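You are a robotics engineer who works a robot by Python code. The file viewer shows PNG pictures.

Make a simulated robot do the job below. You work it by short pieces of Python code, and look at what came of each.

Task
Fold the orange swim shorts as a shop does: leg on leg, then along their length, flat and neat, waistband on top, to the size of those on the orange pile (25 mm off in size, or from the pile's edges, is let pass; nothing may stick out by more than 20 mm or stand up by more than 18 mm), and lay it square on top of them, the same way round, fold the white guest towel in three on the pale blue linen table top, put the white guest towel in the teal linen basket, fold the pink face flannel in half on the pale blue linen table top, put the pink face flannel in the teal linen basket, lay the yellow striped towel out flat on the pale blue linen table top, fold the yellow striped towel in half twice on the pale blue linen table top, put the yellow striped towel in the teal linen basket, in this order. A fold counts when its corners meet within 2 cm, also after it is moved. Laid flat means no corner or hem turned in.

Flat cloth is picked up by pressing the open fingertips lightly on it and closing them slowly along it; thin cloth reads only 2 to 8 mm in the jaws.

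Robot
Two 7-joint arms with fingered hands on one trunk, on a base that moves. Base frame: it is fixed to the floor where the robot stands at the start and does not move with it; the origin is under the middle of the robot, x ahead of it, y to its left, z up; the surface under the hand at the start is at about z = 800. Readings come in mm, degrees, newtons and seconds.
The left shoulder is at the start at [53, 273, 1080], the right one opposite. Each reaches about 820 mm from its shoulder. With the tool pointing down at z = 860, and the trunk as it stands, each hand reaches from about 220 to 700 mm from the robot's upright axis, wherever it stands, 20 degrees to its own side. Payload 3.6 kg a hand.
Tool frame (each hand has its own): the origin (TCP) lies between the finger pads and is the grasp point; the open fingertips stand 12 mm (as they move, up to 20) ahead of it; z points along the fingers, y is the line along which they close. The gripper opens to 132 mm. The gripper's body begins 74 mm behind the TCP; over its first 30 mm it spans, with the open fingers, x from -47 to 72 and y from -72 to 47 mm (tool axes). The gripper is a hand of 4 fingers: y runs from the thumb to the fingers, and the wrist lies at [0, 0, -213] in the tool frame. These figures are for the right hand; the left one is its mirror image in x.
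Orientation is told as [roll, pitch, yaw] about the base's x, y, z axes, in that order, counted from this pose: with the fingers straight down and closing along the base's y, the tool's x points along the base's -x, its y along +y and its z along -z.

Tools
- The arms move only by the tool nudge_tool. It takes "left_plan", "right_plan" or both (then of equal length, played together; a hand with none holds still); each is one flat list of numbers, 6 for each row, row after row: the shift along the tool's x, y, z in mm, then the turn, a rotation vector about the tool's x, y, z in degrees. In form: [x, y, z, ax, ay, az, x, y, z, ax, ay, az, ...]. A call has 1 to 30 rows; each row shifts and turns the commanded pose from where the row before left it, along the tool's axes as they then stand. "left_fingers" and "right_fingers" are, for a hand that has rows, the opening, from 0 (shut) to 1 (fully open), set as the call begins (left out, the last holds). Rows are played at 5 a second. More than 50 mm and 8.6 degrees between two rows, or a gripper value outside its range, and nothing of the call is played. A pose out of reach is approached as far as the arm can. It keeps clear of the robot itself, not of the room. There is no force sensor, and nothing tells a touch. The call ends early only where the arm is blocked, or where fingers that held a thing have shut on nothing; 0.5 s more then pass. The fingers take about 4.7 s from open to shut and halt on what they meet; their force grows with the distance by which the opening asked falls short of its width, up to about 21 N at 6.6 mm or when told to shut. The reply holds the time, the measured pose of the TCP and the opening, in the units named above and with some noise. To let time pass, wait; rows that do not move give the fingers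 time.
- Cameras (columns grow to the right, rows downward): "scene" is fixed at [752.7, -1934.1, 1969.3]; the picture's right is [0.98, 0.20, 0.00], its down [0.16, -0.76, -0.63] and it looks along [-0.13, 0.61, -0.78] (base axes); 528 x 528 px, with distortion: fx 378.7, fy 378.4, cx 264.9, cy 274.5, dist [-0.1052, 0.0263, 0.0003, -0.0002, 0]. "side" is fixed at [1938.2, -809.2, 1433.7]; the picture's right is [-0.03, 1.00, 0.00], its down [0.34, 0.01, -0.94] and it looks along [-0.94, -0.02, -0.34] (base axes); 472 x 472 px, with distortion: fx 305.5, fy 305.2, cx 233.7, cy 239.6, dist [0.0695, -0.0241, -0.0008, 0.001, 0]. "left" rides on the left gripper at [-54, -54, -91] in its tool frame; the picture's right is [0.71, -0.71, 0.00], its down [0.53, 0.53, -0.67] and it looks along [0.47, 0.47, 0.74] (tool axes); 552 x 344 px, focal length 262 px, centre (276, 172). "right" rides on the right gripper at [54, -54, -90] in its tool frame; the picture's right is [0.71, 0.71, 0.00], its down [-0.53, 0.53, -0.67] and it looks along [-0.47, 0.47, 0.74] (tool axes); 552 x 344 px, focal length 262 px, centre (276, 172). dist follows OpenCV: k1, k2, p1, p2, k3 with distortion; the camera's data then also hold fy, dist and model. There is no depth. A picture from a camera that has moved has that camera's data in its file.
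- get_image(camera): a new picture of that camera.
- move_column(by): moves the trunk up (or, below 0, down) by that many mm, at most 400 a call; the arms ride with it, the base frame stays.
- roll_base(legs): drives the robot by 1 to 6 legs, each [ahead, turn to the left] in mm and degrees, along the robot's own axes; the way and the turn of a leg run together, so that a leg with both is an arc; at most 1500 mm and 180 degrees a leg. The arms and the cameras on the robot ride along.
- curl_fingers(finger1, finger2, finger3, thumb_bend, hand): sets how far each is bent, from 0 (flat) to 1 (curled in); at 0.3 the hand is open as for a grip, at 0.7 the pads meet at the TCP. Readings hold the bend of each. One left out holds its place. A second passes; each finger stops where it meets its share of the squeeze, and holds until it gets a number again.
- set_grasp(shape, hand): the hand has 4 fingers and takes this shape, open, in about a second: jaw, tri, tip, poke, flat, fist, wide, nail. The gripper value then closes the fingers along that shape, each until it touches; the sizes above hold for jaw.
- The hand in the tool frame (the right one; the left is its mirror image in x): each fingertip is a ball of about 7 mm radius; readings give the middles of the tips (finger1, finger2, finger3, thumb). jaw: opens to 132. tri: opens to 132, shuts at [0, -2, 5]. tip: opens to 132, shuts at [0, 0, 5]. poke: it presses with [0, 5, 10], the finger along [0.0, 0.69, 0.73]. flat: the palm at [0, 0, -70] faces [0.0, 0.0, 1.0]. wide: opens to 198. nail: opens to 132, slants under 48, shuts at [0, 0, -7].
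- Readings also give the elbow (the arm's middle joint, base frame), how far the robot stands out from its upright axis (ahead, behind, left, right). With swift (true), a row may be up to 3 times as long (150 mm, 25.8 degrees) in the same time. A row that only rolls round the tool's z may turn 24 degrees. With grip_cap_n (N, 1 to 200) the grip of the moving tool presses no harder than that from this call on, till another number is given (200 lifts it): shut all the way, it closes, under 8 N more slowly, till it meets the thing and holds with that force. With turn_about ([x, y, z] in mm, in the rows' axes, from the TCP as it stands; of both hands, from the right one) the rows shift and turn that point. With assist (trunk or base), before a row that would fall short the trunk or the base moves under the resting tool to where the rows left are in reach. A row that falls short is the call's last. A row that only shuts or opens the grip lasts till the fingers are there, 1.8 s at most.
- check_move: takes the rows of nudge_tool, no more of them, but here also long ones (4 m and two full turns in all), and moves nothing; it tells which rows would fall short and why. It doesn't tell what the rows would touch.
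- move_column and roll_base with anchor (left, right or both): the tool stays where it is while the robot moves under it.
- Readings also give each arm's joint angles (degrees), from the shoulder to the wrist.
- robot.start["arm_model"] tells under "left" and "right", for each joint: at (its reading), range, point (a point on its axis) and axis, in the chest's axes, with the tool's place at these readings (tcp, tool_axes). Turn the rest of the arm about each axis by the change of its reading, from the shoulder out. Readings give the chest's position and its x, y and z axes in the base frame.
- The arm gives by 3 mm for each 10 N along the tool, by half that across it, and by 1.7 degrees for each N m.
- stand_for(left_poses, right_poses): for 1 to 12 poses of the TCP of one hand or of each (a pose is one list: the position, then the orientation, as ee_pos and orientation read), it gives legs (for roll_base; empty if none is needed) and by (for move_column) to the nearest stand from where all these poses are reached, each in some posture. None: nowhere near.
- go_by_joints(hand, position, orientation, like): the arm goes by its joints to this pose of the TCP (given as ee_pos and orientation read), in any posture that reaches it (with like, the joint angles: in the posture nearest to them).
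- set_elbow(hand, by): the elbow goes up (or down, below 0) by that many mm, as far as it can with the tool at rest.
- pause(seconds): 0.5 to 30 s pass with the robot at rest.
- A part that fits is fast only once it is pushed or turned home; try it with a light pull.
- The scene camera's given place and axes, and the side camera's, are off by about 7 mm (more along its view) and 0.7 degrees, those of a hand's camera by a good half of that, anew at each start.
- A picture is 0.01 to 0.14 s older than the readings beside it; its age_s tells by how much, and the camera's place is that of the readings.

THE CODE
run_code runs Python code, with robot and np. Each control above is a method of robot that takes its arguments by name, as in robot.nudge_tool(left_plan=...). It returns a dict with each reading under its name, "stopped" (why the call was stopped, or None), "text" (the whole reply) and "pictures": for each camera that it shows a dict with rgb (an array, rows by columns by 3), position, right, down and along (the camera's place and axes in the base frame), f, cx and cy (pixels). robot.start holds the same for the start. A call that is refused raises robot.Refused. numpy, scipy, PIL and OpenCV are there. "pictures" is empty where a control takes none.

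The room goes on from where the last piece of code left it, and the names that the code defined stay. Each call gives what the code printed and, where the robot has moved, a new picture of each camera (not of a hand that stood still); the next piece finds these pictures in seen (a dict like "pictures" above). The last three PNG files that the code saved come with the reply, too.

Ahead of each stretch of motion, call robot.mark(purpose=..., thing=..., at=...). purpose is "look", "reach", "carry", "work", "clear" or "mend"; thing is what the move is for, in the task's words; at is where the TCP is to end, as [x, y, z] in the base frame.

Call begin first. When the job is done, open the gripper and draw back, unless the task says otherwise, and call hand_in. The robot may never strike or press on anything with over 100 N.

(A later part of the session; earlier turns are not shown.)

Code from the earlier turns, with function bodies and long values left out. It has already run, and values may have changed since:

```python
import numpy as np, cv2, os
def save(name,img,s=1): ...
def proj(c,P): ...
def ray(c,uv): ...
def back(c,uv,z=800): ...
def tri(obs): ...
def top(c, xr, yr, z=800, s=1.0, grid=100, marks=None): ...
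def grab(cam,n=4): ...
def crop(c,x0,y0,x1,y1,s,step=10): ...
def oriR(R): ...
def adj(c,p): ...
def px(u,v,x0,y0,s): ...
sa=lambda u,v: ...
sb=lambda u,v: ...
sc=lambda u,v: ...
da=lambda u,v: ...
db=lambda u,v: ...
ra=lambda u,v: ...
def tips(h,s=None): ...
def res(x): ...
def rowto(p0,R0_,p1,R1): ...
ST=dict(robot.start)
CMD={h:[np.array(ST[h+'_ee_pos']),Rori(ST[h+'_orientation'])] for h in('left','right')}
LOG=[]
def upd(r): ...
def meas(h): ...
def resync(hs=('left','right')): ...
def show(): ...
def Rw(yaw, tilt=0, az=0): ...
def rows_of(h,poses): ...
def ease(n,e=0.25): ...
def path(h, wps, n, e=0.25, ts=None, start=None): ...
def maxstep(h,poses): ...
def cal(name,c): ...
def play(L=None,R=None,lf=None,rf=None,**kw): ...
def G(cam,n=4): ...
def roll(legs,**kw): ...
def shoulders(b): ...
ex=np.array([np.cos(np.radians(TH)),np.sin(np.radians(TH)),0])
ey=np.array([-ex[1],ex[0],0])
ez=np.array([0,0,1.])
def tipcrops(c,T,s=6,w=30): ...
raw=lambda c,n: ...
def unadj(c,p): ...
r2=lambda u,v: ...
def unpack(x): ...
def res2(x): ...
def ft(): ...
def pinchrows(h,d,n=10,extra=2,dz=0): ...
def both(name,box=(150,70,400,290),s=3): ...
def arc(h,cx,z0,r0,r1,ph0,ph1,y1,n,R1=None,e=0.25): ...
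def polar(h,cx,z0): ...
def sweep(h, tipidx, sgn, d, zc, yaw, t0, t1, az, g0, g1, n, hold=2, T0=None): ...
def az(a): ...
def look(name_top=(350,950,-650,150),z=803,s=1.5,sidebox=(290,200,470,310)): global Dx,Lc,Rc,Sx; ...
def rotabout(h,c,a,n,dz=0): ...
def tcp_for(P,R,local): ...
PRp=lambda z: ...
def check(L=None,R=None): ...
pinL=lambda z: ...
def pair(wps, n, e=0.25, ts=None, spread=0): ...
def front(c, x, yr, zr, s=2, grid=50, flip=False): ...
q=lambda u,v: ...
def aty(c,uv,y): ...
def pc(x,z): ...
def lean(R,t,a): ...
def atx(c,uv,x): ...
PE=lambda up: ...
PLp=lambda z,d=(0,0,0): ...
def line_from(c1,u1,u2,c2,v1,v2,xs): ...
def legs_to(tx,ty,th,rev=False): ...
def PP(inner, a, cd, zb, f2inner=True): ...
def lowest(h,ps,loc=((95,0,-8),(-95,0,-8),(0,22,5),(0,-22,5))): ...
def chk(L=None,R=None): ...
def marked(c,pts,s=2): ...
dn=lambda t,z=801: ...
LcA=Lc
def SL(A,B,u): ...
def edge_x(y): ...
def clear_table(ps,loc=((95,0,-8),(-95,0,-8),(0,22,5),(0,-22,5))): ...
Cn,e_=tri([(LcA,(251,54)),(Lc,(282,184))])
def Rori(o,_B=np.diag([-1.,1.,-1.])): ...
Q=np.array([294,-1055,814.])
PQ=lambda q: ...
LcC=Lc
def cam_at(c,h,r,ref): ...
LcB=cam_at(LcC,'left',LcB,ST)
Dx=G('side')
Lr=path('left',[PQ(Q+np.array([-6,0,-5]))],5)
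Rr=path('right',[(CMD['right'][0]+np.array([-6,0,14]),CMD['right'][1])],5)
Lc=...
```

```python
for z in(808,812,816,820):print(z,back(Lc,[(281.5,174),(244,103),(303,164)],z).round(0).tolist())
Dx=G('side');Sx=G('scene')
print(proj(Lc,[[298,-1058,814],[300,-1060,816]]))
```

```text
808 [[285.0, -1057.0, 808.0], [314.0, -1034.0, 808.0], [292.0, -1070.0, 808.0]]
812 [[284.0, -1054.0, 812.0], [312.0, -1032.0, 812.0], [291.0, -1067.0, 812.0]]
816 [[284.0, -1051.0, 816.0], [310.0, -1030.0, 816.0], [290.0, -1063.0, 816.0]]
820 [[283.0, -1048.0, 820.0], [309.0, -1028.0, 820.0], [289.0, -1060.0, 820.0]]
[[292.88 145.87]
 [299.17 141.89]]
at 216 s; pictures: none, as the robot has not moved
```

```python
Lr=path('left',[PQ(np.array([292,-1056,814.])),PQ(np.array([301.5,-1057.5,817]))],5)
play(Lr,None,lf=14/132)
Lc0=G('left')
play(path('left',[PQ(np.array([302.5,-1058,816]))],5,e=0),None,lf=0,grip_cap_n=200)
show();print(ST['left_fingertips'])
Lc=G('left');save('a.png',np.vstack([crop(Lc0,160,70,400,230,4,10),crop(Lc,160,70,400,230,4,10)]))
```

```text
left [299.8, -1055.1, 819.8] [-54.9, 0.0, 65.2] err [1.01 1.17 0.93] w 0.0 q [48.5, 16.3, -92.6, 112.8, -11.8, -86.3, -89.4] elb [226.0, -702.0, 973.1]
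right [354.6, -1174.7, 1022.1] [4.1, -0.1, -93.7] err [0.6 0.3 0.7] w 6.3 q [79.0, 48.5, -60.8, 113.5, 87.9, -97.9, 80.9] elb [245.1, -1437.9, 1193.1]
t 219.1 base [-57.0, -1000.9, -2.7] chest [-45.9, -1006.6, 1182.9] [-455.0, 220.0]
[[-81.3, -0.4, 0.7], [0.1, 3.2, 9.0], [80.9, 0.3, 1.9], [-0.6, -2.4, 5.8]]
at 220 s; pictures: scene, left, side, a.png
```

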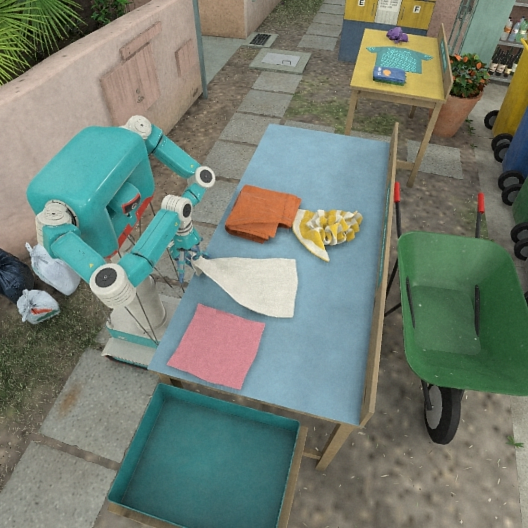

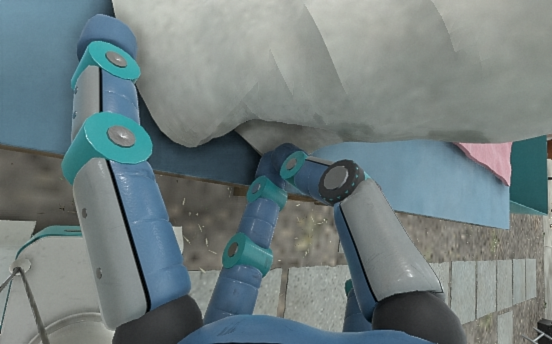

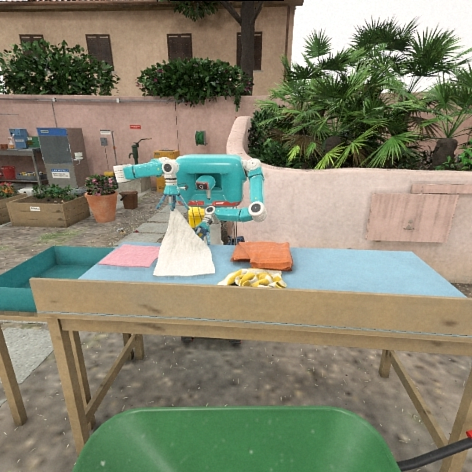

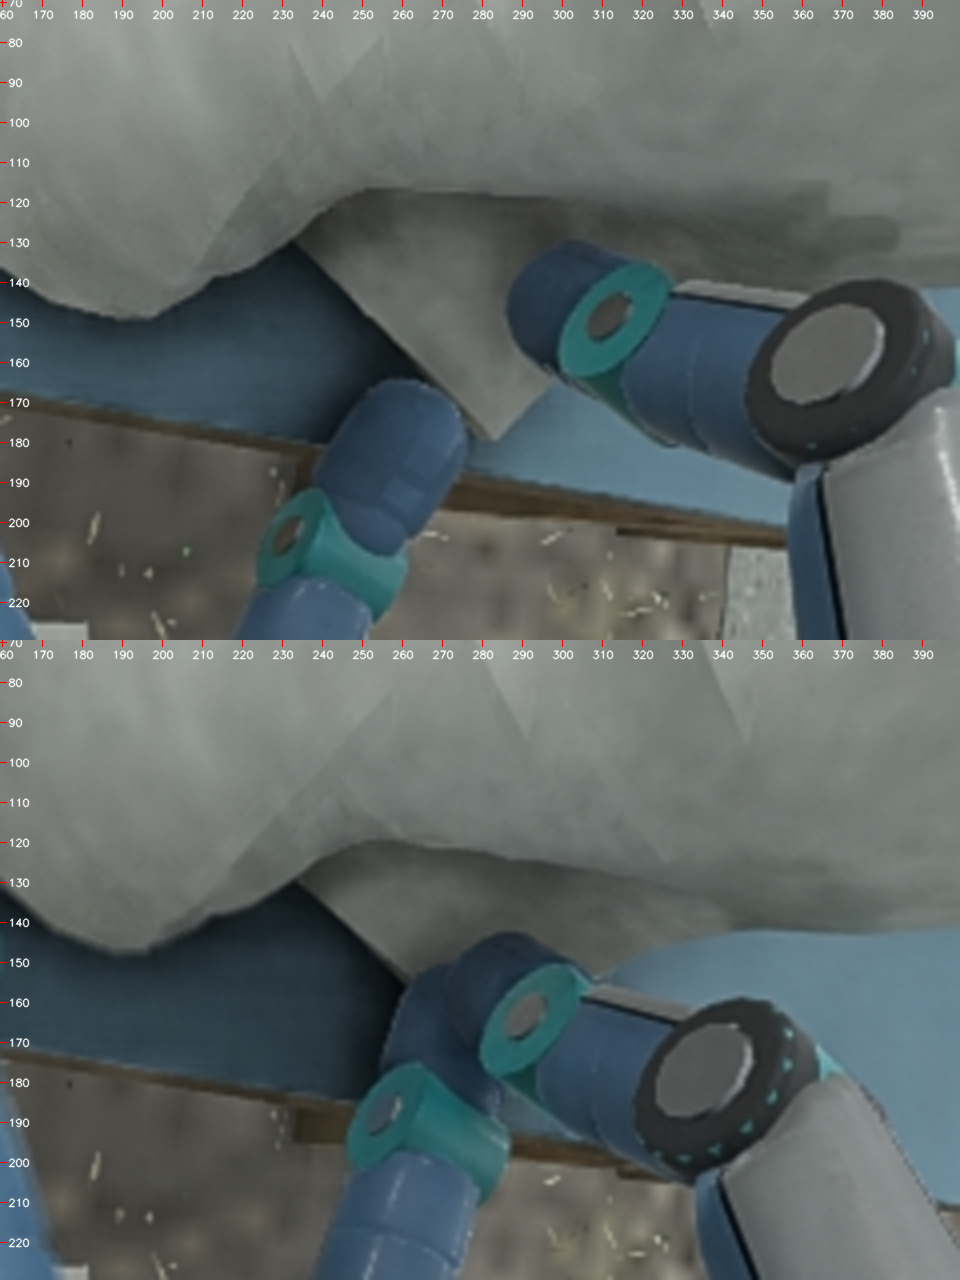

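```python
Lr=path('left',[PQ(np.array([290,-1054,812.])),PQ(np.array([262,-1048,808.]))],7)
play(Lr,None,lf=36/132);show()
LcD=G('left');Dx=G('side');Sx=G('scene');save('a.png',crop(LcD,160,40,400,220,5,10))
print(tips('left',ST))
```

```text
left [258.8, -1045.4, 811.7] [-54.9, 0.1, 65.3] err [0.51 0.87 0.83] w 36.1 q [45.1, 15.5, -97.0, 116.3, -16.7, -91.4, -88.1] elb [211.0, -701.0, 957.1]
right [354.6, -1174.7, 1022.1] [4.1, -0.1, -93.7] err [0.6 0.3 0.7] w 6.3 q [79.0, 48.5, -60.8, 113.5, 87.9, -97.9, 80.9] elb [245.1, -1437.9, 1193.1]
t 223.3 base [-57.0, -1000.9, -2.7] chest [-46.0, -1006.6, 1182.9] [-455.0, 220.0]
[[  292.5   -954.89   816.59]
 [  249.47 -1041.38   788.04]
 [  211.67 -1129.38   818.27]
 [  274.72 -1053.02   828.63]]
at 223 s; pictures: scene, left, side, a.png
```

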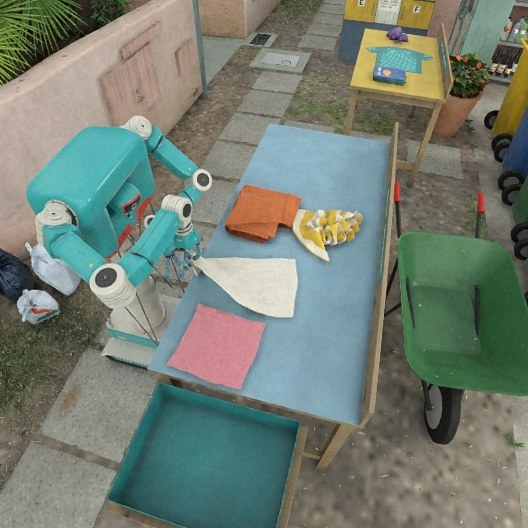

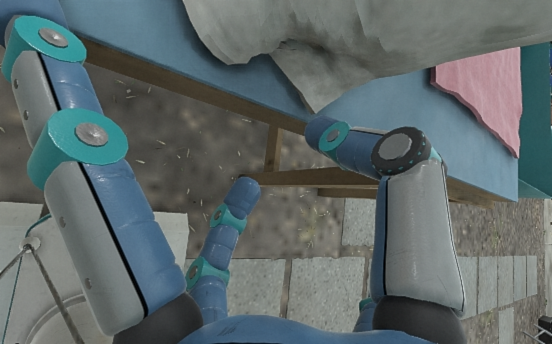

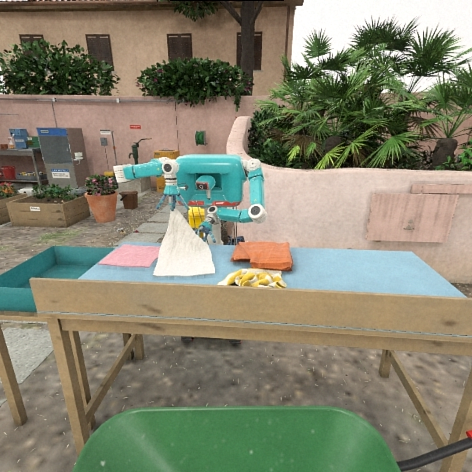

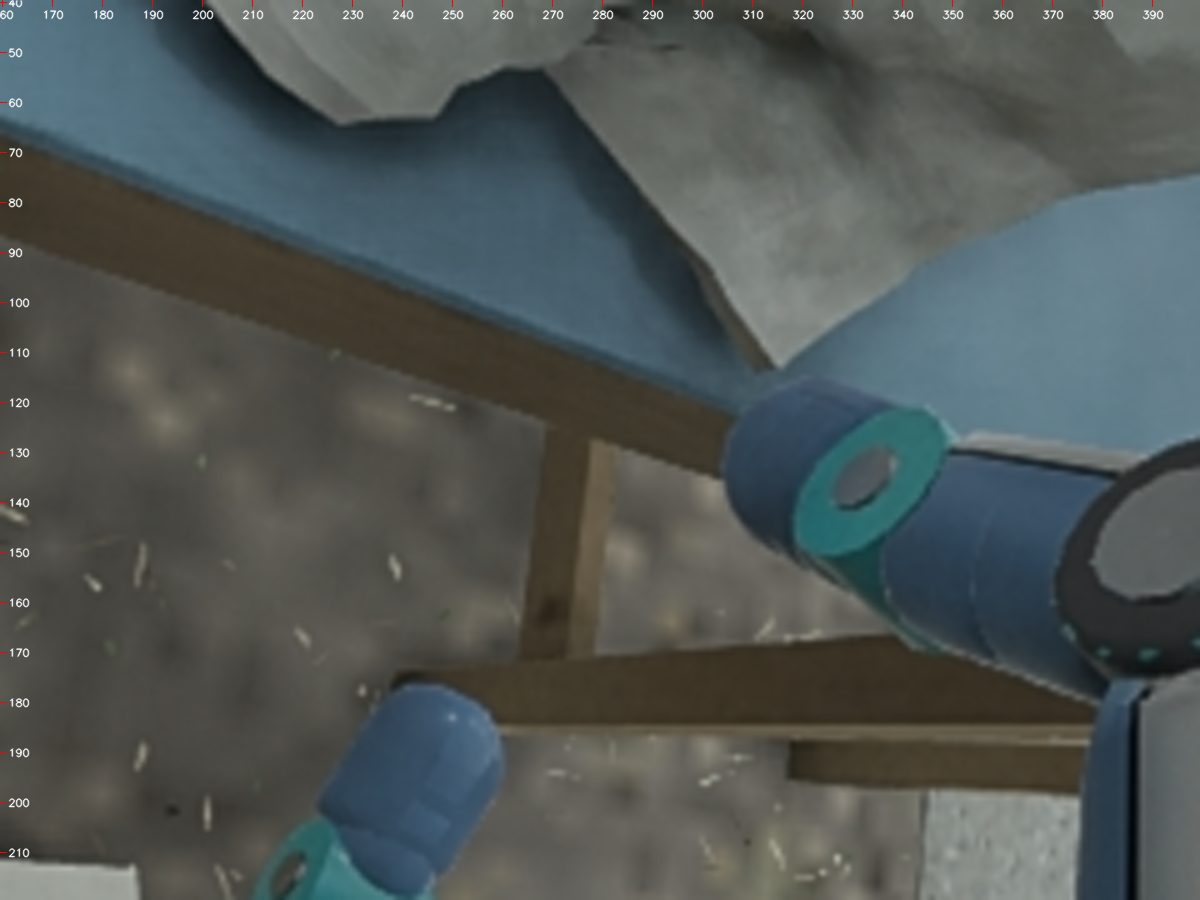

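```python
for z in(800,804,808,812,816):print(z,back(LcD,[(315,113),(300,92),(268,54),(340,95),(372,79)],z).round(0).tolist())
print('edge',back(LcD,[(170,68),(240,96),(300,120)],797).round(0).tolist())
print(tri([(LcD,(228,64.5)),(Lc0,(187,148))]),tri([(LcD,(247,63)),(Lc0,(197,148.5))]),tri([(LcD,(268,54)),(Lc0,(233,130))]))
save('a.png',top(LcD,(270,380),(-1130,-990),z=804,s=7,grid=10))
save('b.png',crop(LcD,160,0,420,140,4,10))
```

```text
800 [[298.0, -1076.0, 800.0], [306.0, -1064.0, 800.0], [320.0, -1041.0, 800.0], [314.0, -1096.0, 800.0], [336.0, -1129.0, 800.0]]
804 [[296.0, -1072.0, 804.0], [304.0, -1061.0, 804.0], [317.0, -1039.0, 804.0], [312.0, -1092.0, 804.0], [333.0, -1123.0, 804.0]]
808 [[294.0, -1069.0, 808.0], [302.0, -1057.0, 808.0], [314.0, -1037.0, 808.0], [309.0, -1087.0, 808.0], [329.0, -1117.0, 808.0]]
812 [[292.0, -1065.0, 812.0], [300.0, -1054.0, 812.0], [311.0, -1034.0, 812.0], [307.0, -1083.0, 812.0], [326.0, -1112.0, 812.0]]
816 [[290.0, -1061.0, 816.0], [297.0, -1051.0, 816.0], [309.0, -1032.0, 816.0], [304.0, -1078.0, 816.0], [323.0, -1106.0, 816.0]]
edge [[297.0, -997.0, 797.0], [295.0, -1029.0, 797.0], [292.0, -1068.0, 797.0]]
(array([  304.98, -1018.83,   802.35]), [0.8, 0.8]) (array([  302.95, -1020.98,   813.56]), [2.3, 2.3]) (array([  317.37, -1038.96,   803.31]), [0.5, 0.5])
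at 223 s; pictures: a.png, b.png
```

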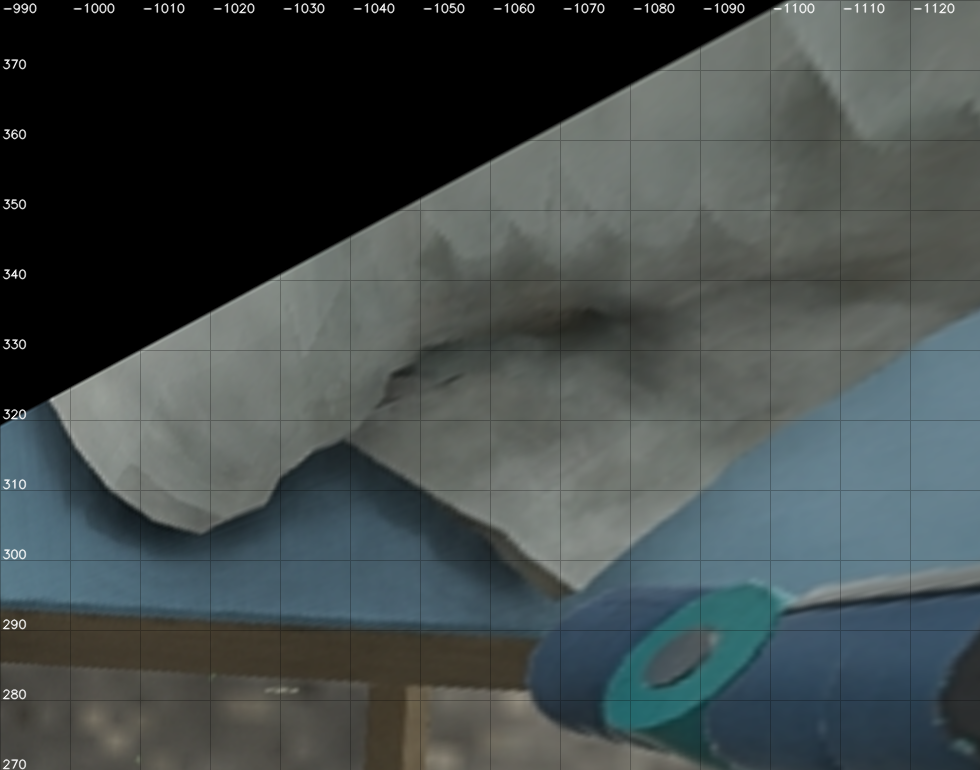

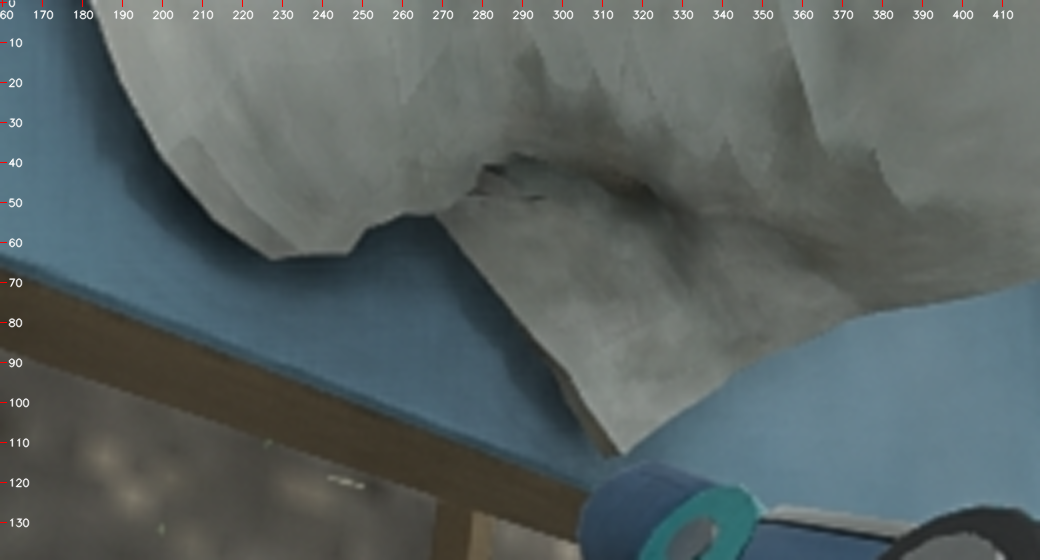

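```python
Rr=path('right',[(CMD['right'][0]+np.array([-18,0,-52]),CMD['right'][1])],7)
if check(None,Rr):
    play(None,Rr);show()
    LcE=G('left');Sx=G('scene');Dx=G('side')
    save('a.png',top(LcE,(250,380),(-1130,-990),z=803,s=7,grid=10))
    save('b.png',crop(LcE,160,0,420,200,4,10))
```

```text
right n 7 max step 9.1 0.0
every row is in reach
left [258.8, -1045.3, 811.7] [-54.9, 0.1, 65.3] err [0.51 0.97 0.83] w 36.1 q [45.1, 15.5, -97.0, 116.3, -16.6, -91.4, -88.1] elb [211.0, -701.0, 957.1]
right [336.2, -1175.0, 969.8] [4.1, -0.2, -93.7] err [0.2 0.  0.4] w 6.3 q [73.3, 48.2, -64.2, 118.0, 81.4, -94.4, 83.7] elb [239.1, -1443.9, 1163.0]
t 225.1 base [-57.0, -1000.9, -2.7] chest [-46.0, -1006.6, 1182.9] [-455.0, 220.0]
at 225 s; pictures: scene, right, side, a.png, b.png
```

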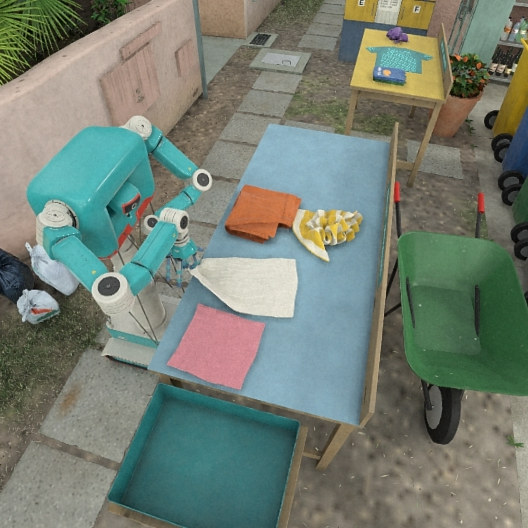

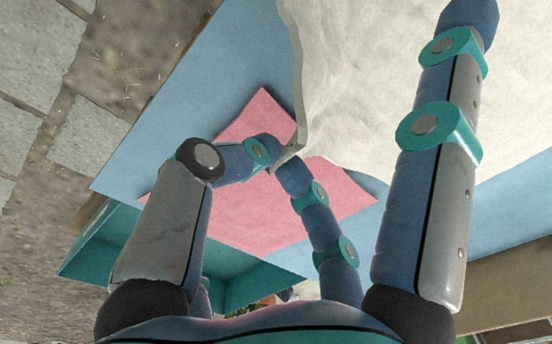

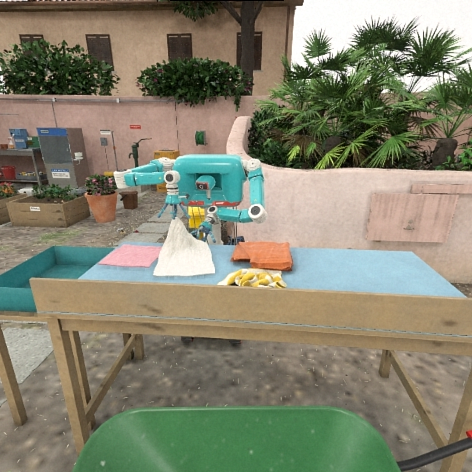

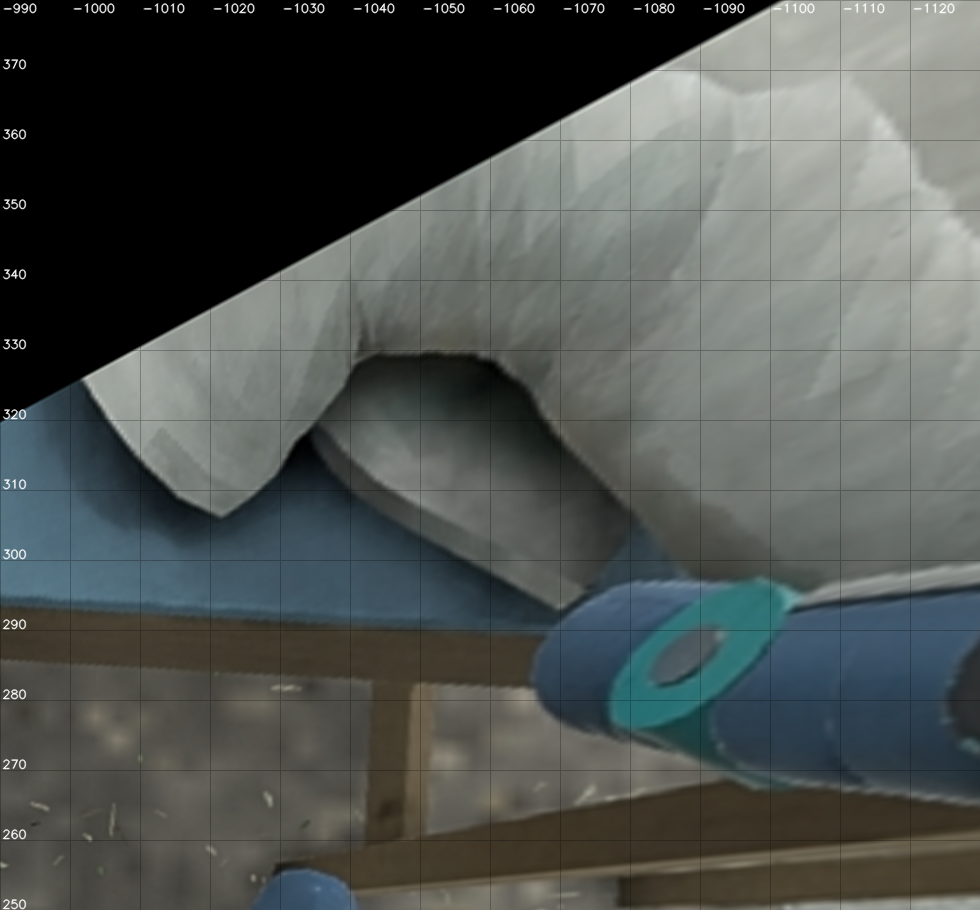

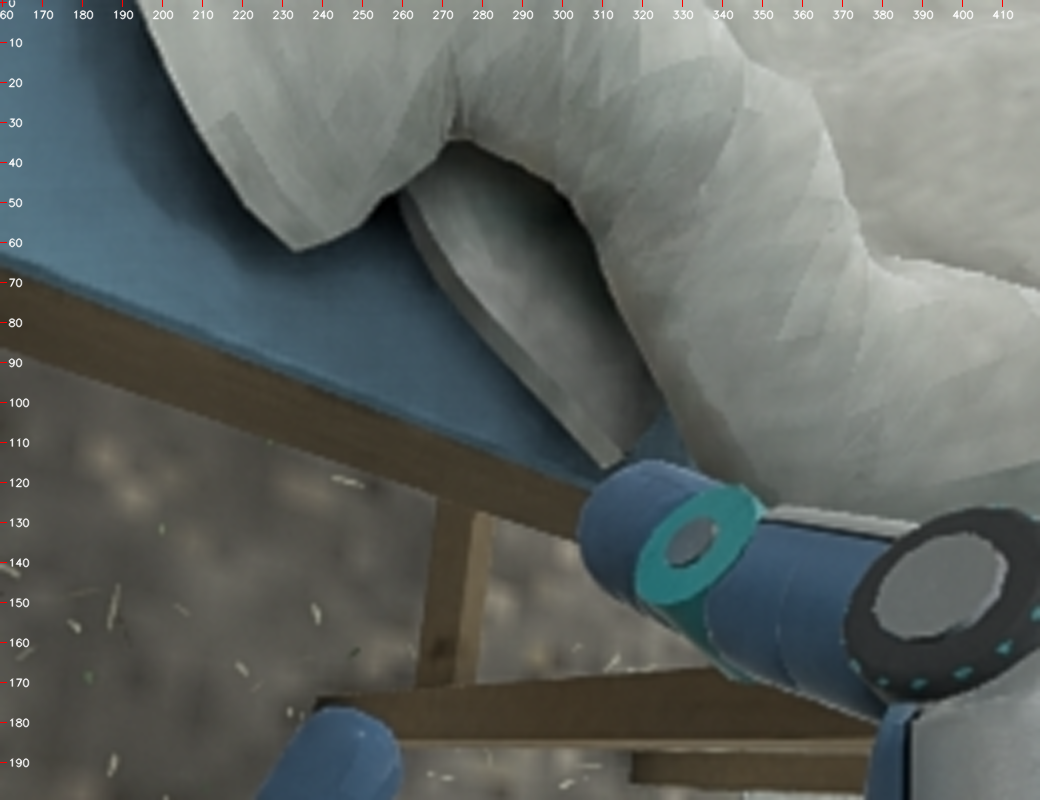

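```python
def PT(th,t,cd,a=-3.7,yaw=None):
    # left hand, thumb (tool -y) on top: th = middle of the thumb tip
    R=Rw(90+a,t,a);return (tcp_for(th,R,[0,-cd/2,5]),R)
th=np.array([312,-1068,0.])
Lr=path('left',[PT(np.array([288,-1060,832.]),40,44),PT(th+ez*824,31,42)],10)
Rr=path('right',[(np.array([350,-1180,1000.]),CMD['right'][1])],10,ts=[1])
L2=path('left',[PT(th+ez*806,31,42)],4,start=Lr[-1]);L3=path('left',[PT(th+ez*806-ex*19,48,42)],8,start=L2[-1])
print(check(Lr+L2+L3,Rr+[Rr[-1]]*12))
for ps in(Lr[-1],L2[-1],L3[3],L3[-1]):print([(ps[0]+ps[1]@np.array(l)).round(0).tolist() for l in((95,0,-8),(-95,0,-8),(0,21,5),(0,-21,5))])
```

```text
left n 22 max step 11.4 4.1
right n 22 max step 4.0 0.0
every row is in reach
True
[[281.0, -1161.0, 824.0], [293.0, -972.0, 824.0], [276.0, -1066.0, 802.0], [312.0, -1068.0, 824.0]]
[[281.0, -1161.0, 806.0], [293.0, -972.0, 806.0], [276.0, -1066.0, 784.0], [312.0, -1068.0, 806.0]]
[[272.0, -1161.0, 803.0], [284.0, -971.0, 803.0], [270.0, -1065.0, 779.0], [303.0, -1067.0, 806.0]]
[[263.0, -1160.0, 799.0], [276.0, -971.0, 799.0], [265.0, -1065.0, 775.0], [293.0, -1067.0, 806.0]]
at 225 s; pictures: scene, side
```

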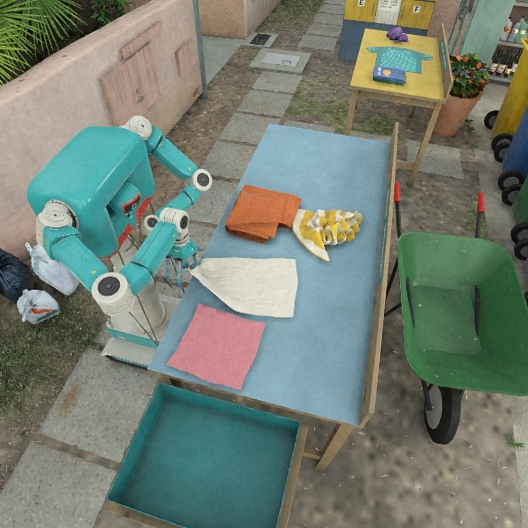

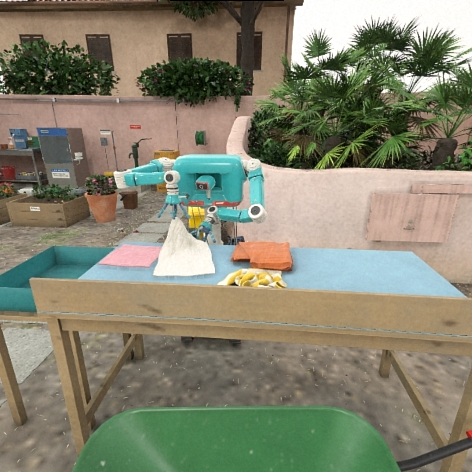

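```python
Lr=path('left',[PT(np.array([284,-1060,832.]),38,44),PT(th+ez*824-ex*4,31,42)],11,ts=[6,11])
Rr=path('right',[(np.array([350,-1180,1000.]),CMD['right'][1])],5);Rr=Rr+[Rr[-1]]*6
if check(Lr,Rr):
    play(Lr,Rr,lf=28/132);show();print(tips('left',ST))
    LcF=G('left')
    save('a.png',top(LcF,(250,380),(-1130,-990),z=802,s=7,grid=10,marks=tips('left',ST)))
    save('b.png',crop(LcF,160,40,420,240,4,10))
```

```text
left n 11 max step 6.8 5.3
right n 11 max step 7.9 0.0
every row is in reach
left [288.0, -1065.5, 818.4] [-31.1, 0.2, 86.2] err [0.53 0.93 0.93] w 27.6 q [43.2, 2.9, -73.4, 103.1, 9.2, -104.2, -93.1] elb [197.0, -767.0, 949.0]
right [349.6, -1179.8, 1000.6] [4.1, -0.2, -93.7] err [-0.4  0.2  0.6] w 6.3 q [76.2, 49.1, -61.7, 115.3, 85.3, -96.4, 81.1] elb [240.0, -1444.0, 1179.9]
t 227.8 base [-57.0, -1000.9, -2.7] chest [-46.0, -1006.6, 1182.9] [-455.0, 220.0]
[[  288.98  -968.92   826.47]
 [  272.87 -1064.35   803.29]
 [  277.17 -1160.96   827.71]
 [  308.24 -1066.12   825.12]]
at 228 s; pictures: scene, right, left, side, a.png, b.png
```

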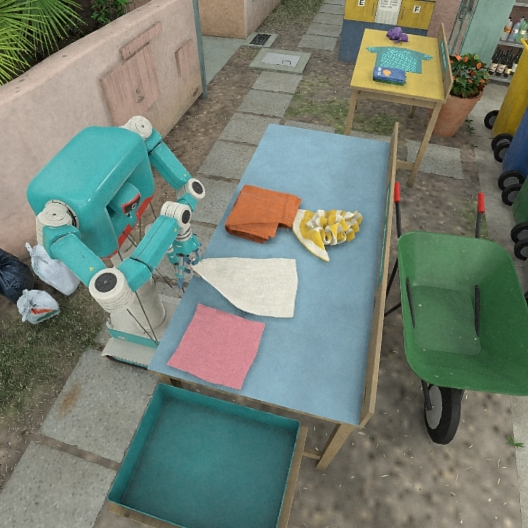

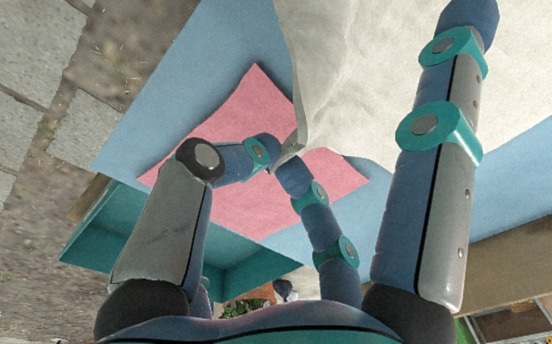

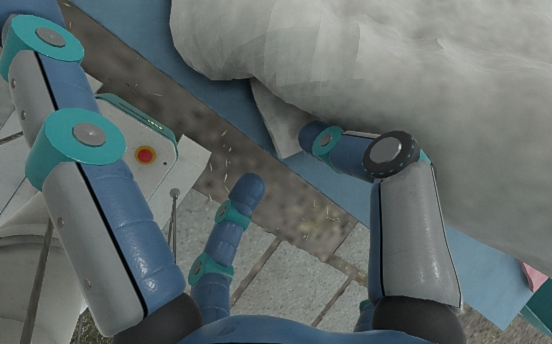

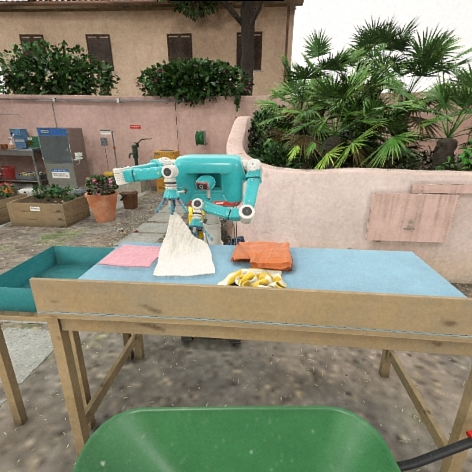

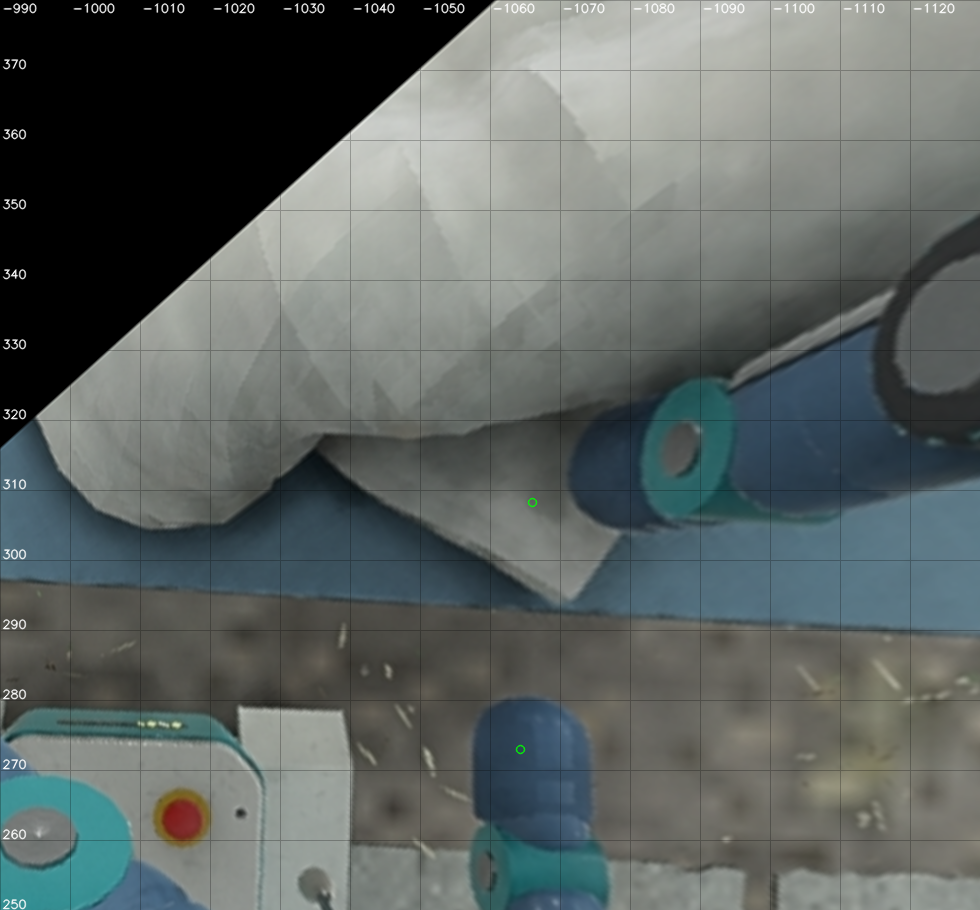

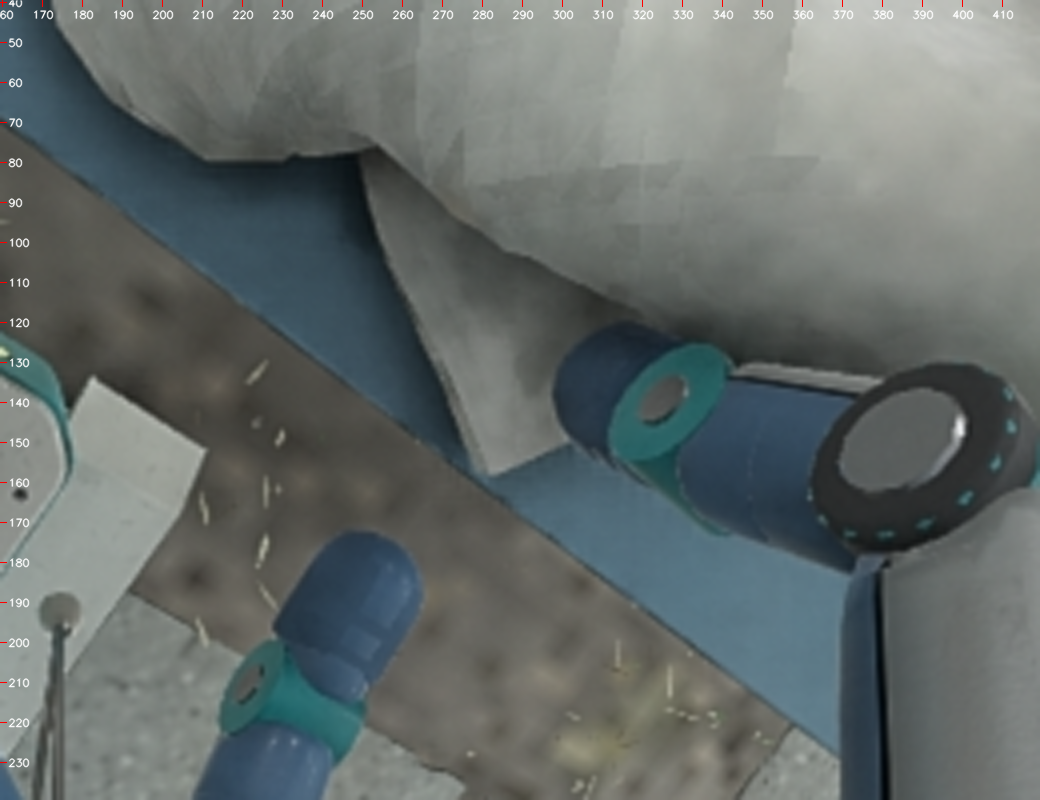

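```python
th=np.array([312.5,-1068,0.])
L2=path('left',[PT(th+ez*813,31,42),PT(th+ez*804.5,31,42)],5)
play(L2,None);show();print(tips('left',ST)[3],ST['left_fingertips'])
LcG=G('left')
L3=path('left',[PT(th+ez*804.5-ex*17+ey*2,48,42)],8)
play(L3,None);show();print(tips('left',ST),ST['left_fingertips'])
LcH=G('left')
save('b.png',np.vstack([crop(LcG,160,60,420,240,3,10),crop(LcH,160,60,420,240,3,10)]))
```

```text
left [292.4, -1066.2, 801.3] [-31.5, 0.2, 86.2] err [0.43 0.47 3.33] w 28.5 q [42.5, 3.1, -74.6, 100.4, 8.2, -101.0, -92.8] elb [195.0, -765.1, 946.1]
right [349.9, -1179.9, 1001.0] [4.1, -0.2, -93.7] err [-0.1  0.1  1. ] w 6.3 q [76.3, 49.1, -61.7, 115.2, 85.4, -96.5, 81.0] elb [240.9, -1443.9, 1180.0]
t 229.3 base [-57.0, -1000.9, -2.7] chest [-46.4, -1006.4, 1182.9] [-455.0, 220.0]
[  312.59 -1066.82   808.16] [[-96.4, 0.3, -10.0], [-0.2, 20.8, 5.1], [96.0, -0.8, -10.0], [-0.7, -20.8, 4.7]]
left [278.8, -1063.2, 795.9] [-48.4, 0.0, 86.2] err [0.88 0.62 3.66] w 28.4 q [40.8, 2.6, -87.2, 100.8, -10.6, -102.4, -84.5] elb [181.8, -765.0, 936.0]
right [350.2, -1180.0, 1001.1] [4.1, -0.2, -93.7] err [0.2 0.  1.1] w 6.3 q [76.3, 49.1, -61.7, 115.2, 85.4, -96.5, 81.0] elb [240.9, -1443.9, 1180.0]
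t 231.7 base [-57.0, -1000.8, -2.7] chest [-46.1, -1006.6, 1182.5] [-455.0, 220.0]
[[  277.53  -966.5    802.31]
 [  268.84 -1062.34   776.96]
 [  265.51 -1158.53   803.14]
 [  297.17 -1064.42   809.11]] [[-96.4, 0.3, -10.0], [-0.2, 20.8, 5.1], [96.0, -0.8, -10.0], [0.0, -22.1, 5.0]]
at 232 s; pictures: scene, left, side, b.png
```

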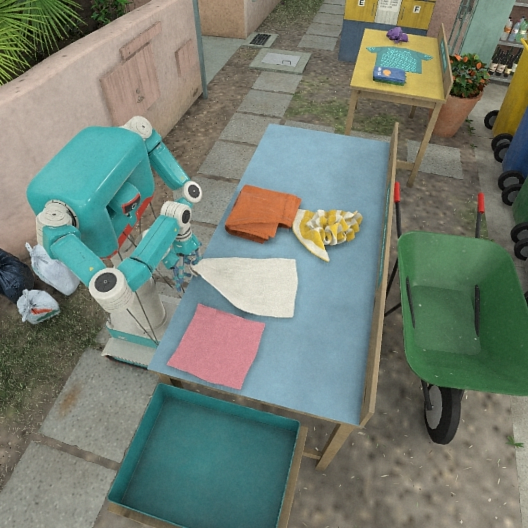

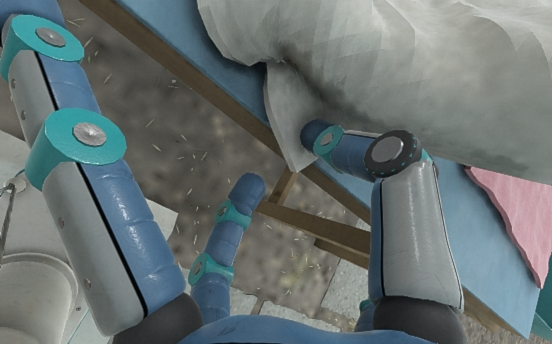

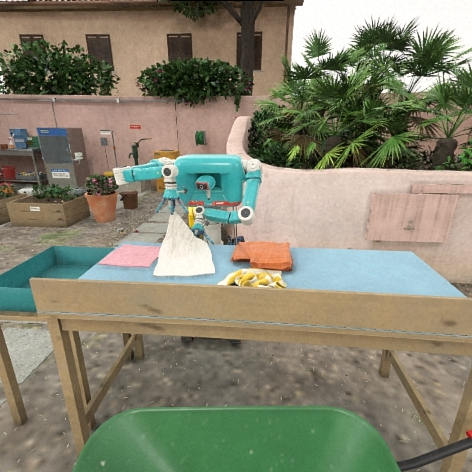

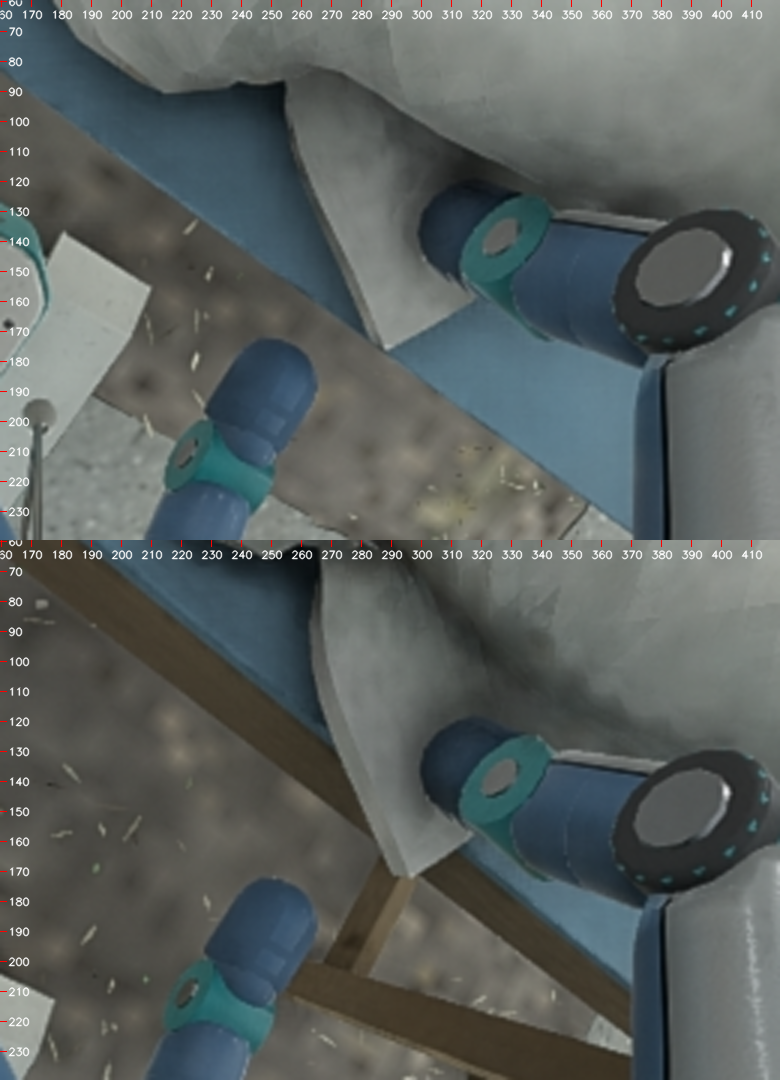

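```python
t0=th+ez*804.5-ex*17+ey*2
L4=path('left',[PT(t0+ez*9+ex*3,48,42),PT(t0+ez*8+ex*10.5,48,42),PT(t0+ex*11,48,42)],6,ts=[2,4,6],e=0)
L5=path('left',[PT(t0-ex*1,50,42)],5,start=L4[-1])
play(L4+L5,None);show();print(tips('left',ST))
LcI=G('left')
save('b.png',crop(LcI,160,60,420,240,4,10));save('a.png',top(LcI,(250,380),(-1130,-990),z=802,s=7,grid=10,marks=tips('left',ST)))
```

```text
left [279.8, -1062.8, 794.9] [-50.3, 0.0, 86.4] err [2.44 0.99 3.27] w 28.4 q [40.8, 2.5, -88.4, 100.1, -12.5, -102.5, -83.4] elb [181.0, -765.0, 935.0]
right [350.1, -1180.0, 1001.1] [4.1, -0.2, -93.7] err [0.1 0.  1.1] w 6.3 q [76.3, 49.1, -61.7, 115.2, 85.4, -96.5, 81.0] elb [240.9, -1443.9, 1180.0]
t 234.3 base [-57.0, -1000.8, -2.7] chest [-46.1, -1006.5, 1182.5] [-455.0, 220.0]
[[  277.98  -966.1    801.06]
 [  270.47 -1062.01   775.64]
 [  266.6  -1158.16   801.9 ]
 [  299.08 -1063.91   808.76]]
at 234 s; pictures: scene, side, b.png, a.png
```

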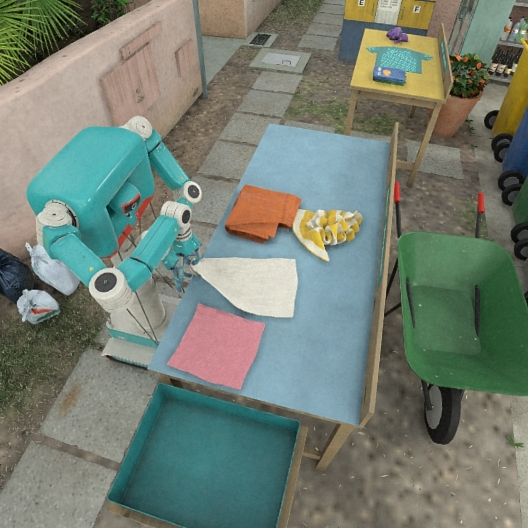

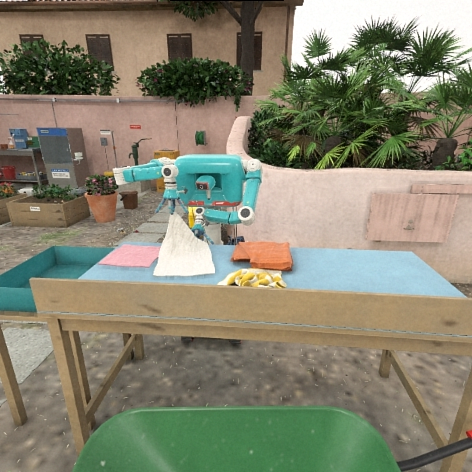

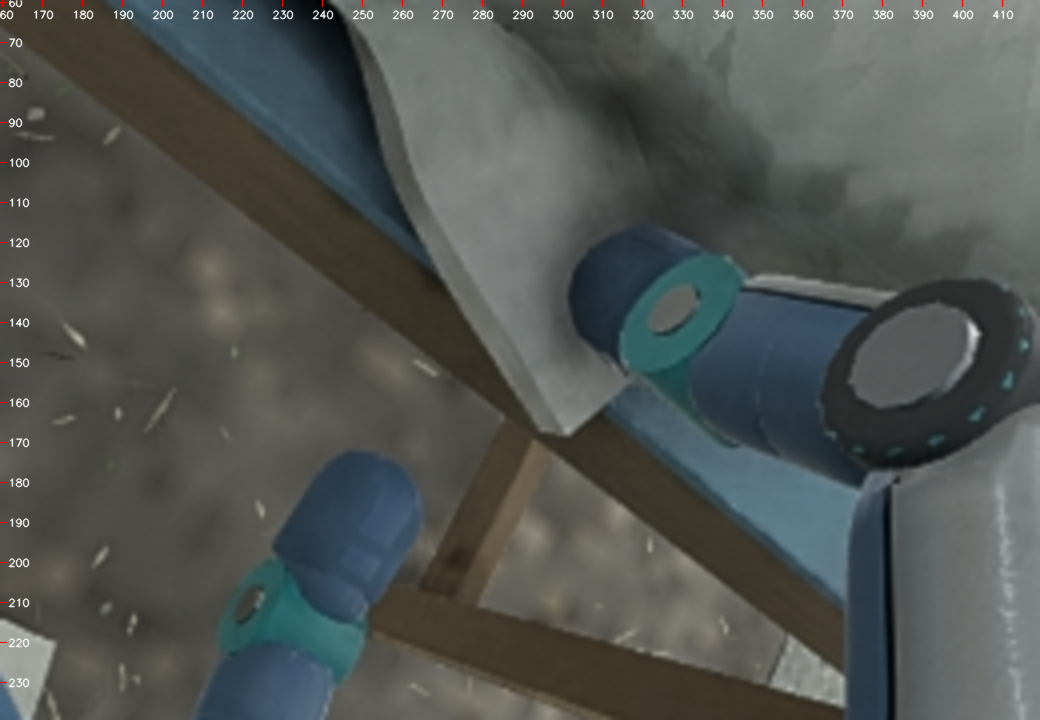

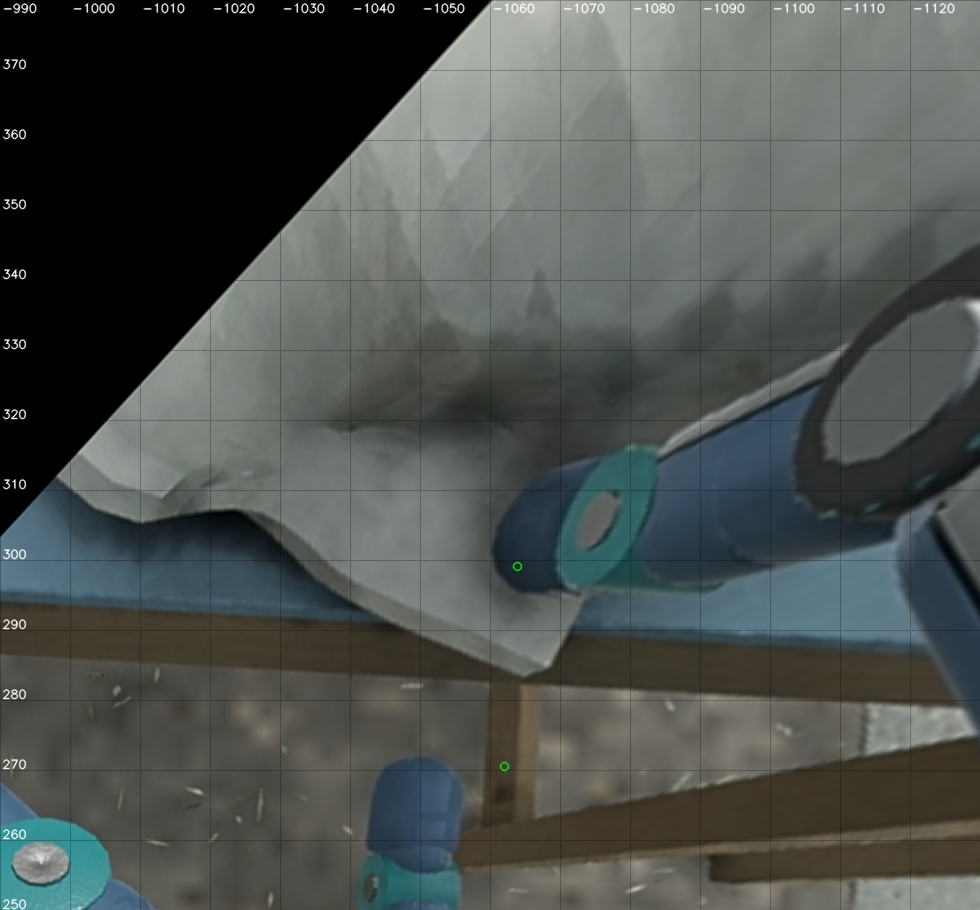

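```python
L6=path('left',[PT(t0-ex*4+ez*1,52,16)],5,e=0);L6+=[L6[-1]]*2
play(L6,None,lf=0);show();print(tips('left',ST),ST['left_fingertips'])
LcJ=G('left')
save('b.png',crop(LcJ,160,60,420,240,4,10))
```

```text
left [281.5, -1062.7, 803.3] [-51.6, 0.0, 86.4] err [-1.31  1.45  1.03] w 6.8 q [41.5, 2.5, -88.5, 100.9, -13.1, -103.6, -83.5] elb [183.9, -766.1, 937.8]
right [350.0, -1180.0, 1001.2] [4.1, -0.2, -93.7] err [0.  0.  1.2] w 6.3 q [76.3, 49.1, -61.7, 115.1, 85.4, -96.5, 81.0] elb [240.9, -1443.9, 1180.0]
t 236.2 base [-57.0, -1000.8, -2.7] chest [-46.4, -1006.6, 1182.5] [-455.0, 220.0]
[[  282.07  -970.15   807.96]
 [  285.58 -1063.36   799.15]
 [  271.37 -1153.84   807.42]
 [  293.18 -1063.63   814.05]] [[-92.4, -0.4, -7.0], [0.4, 0.7, 5.8], [91.6, -0.5, -6.0], [0.2, -15.7, 2.5]]
at 236 s; pictures: scene, left, side, b.png
```

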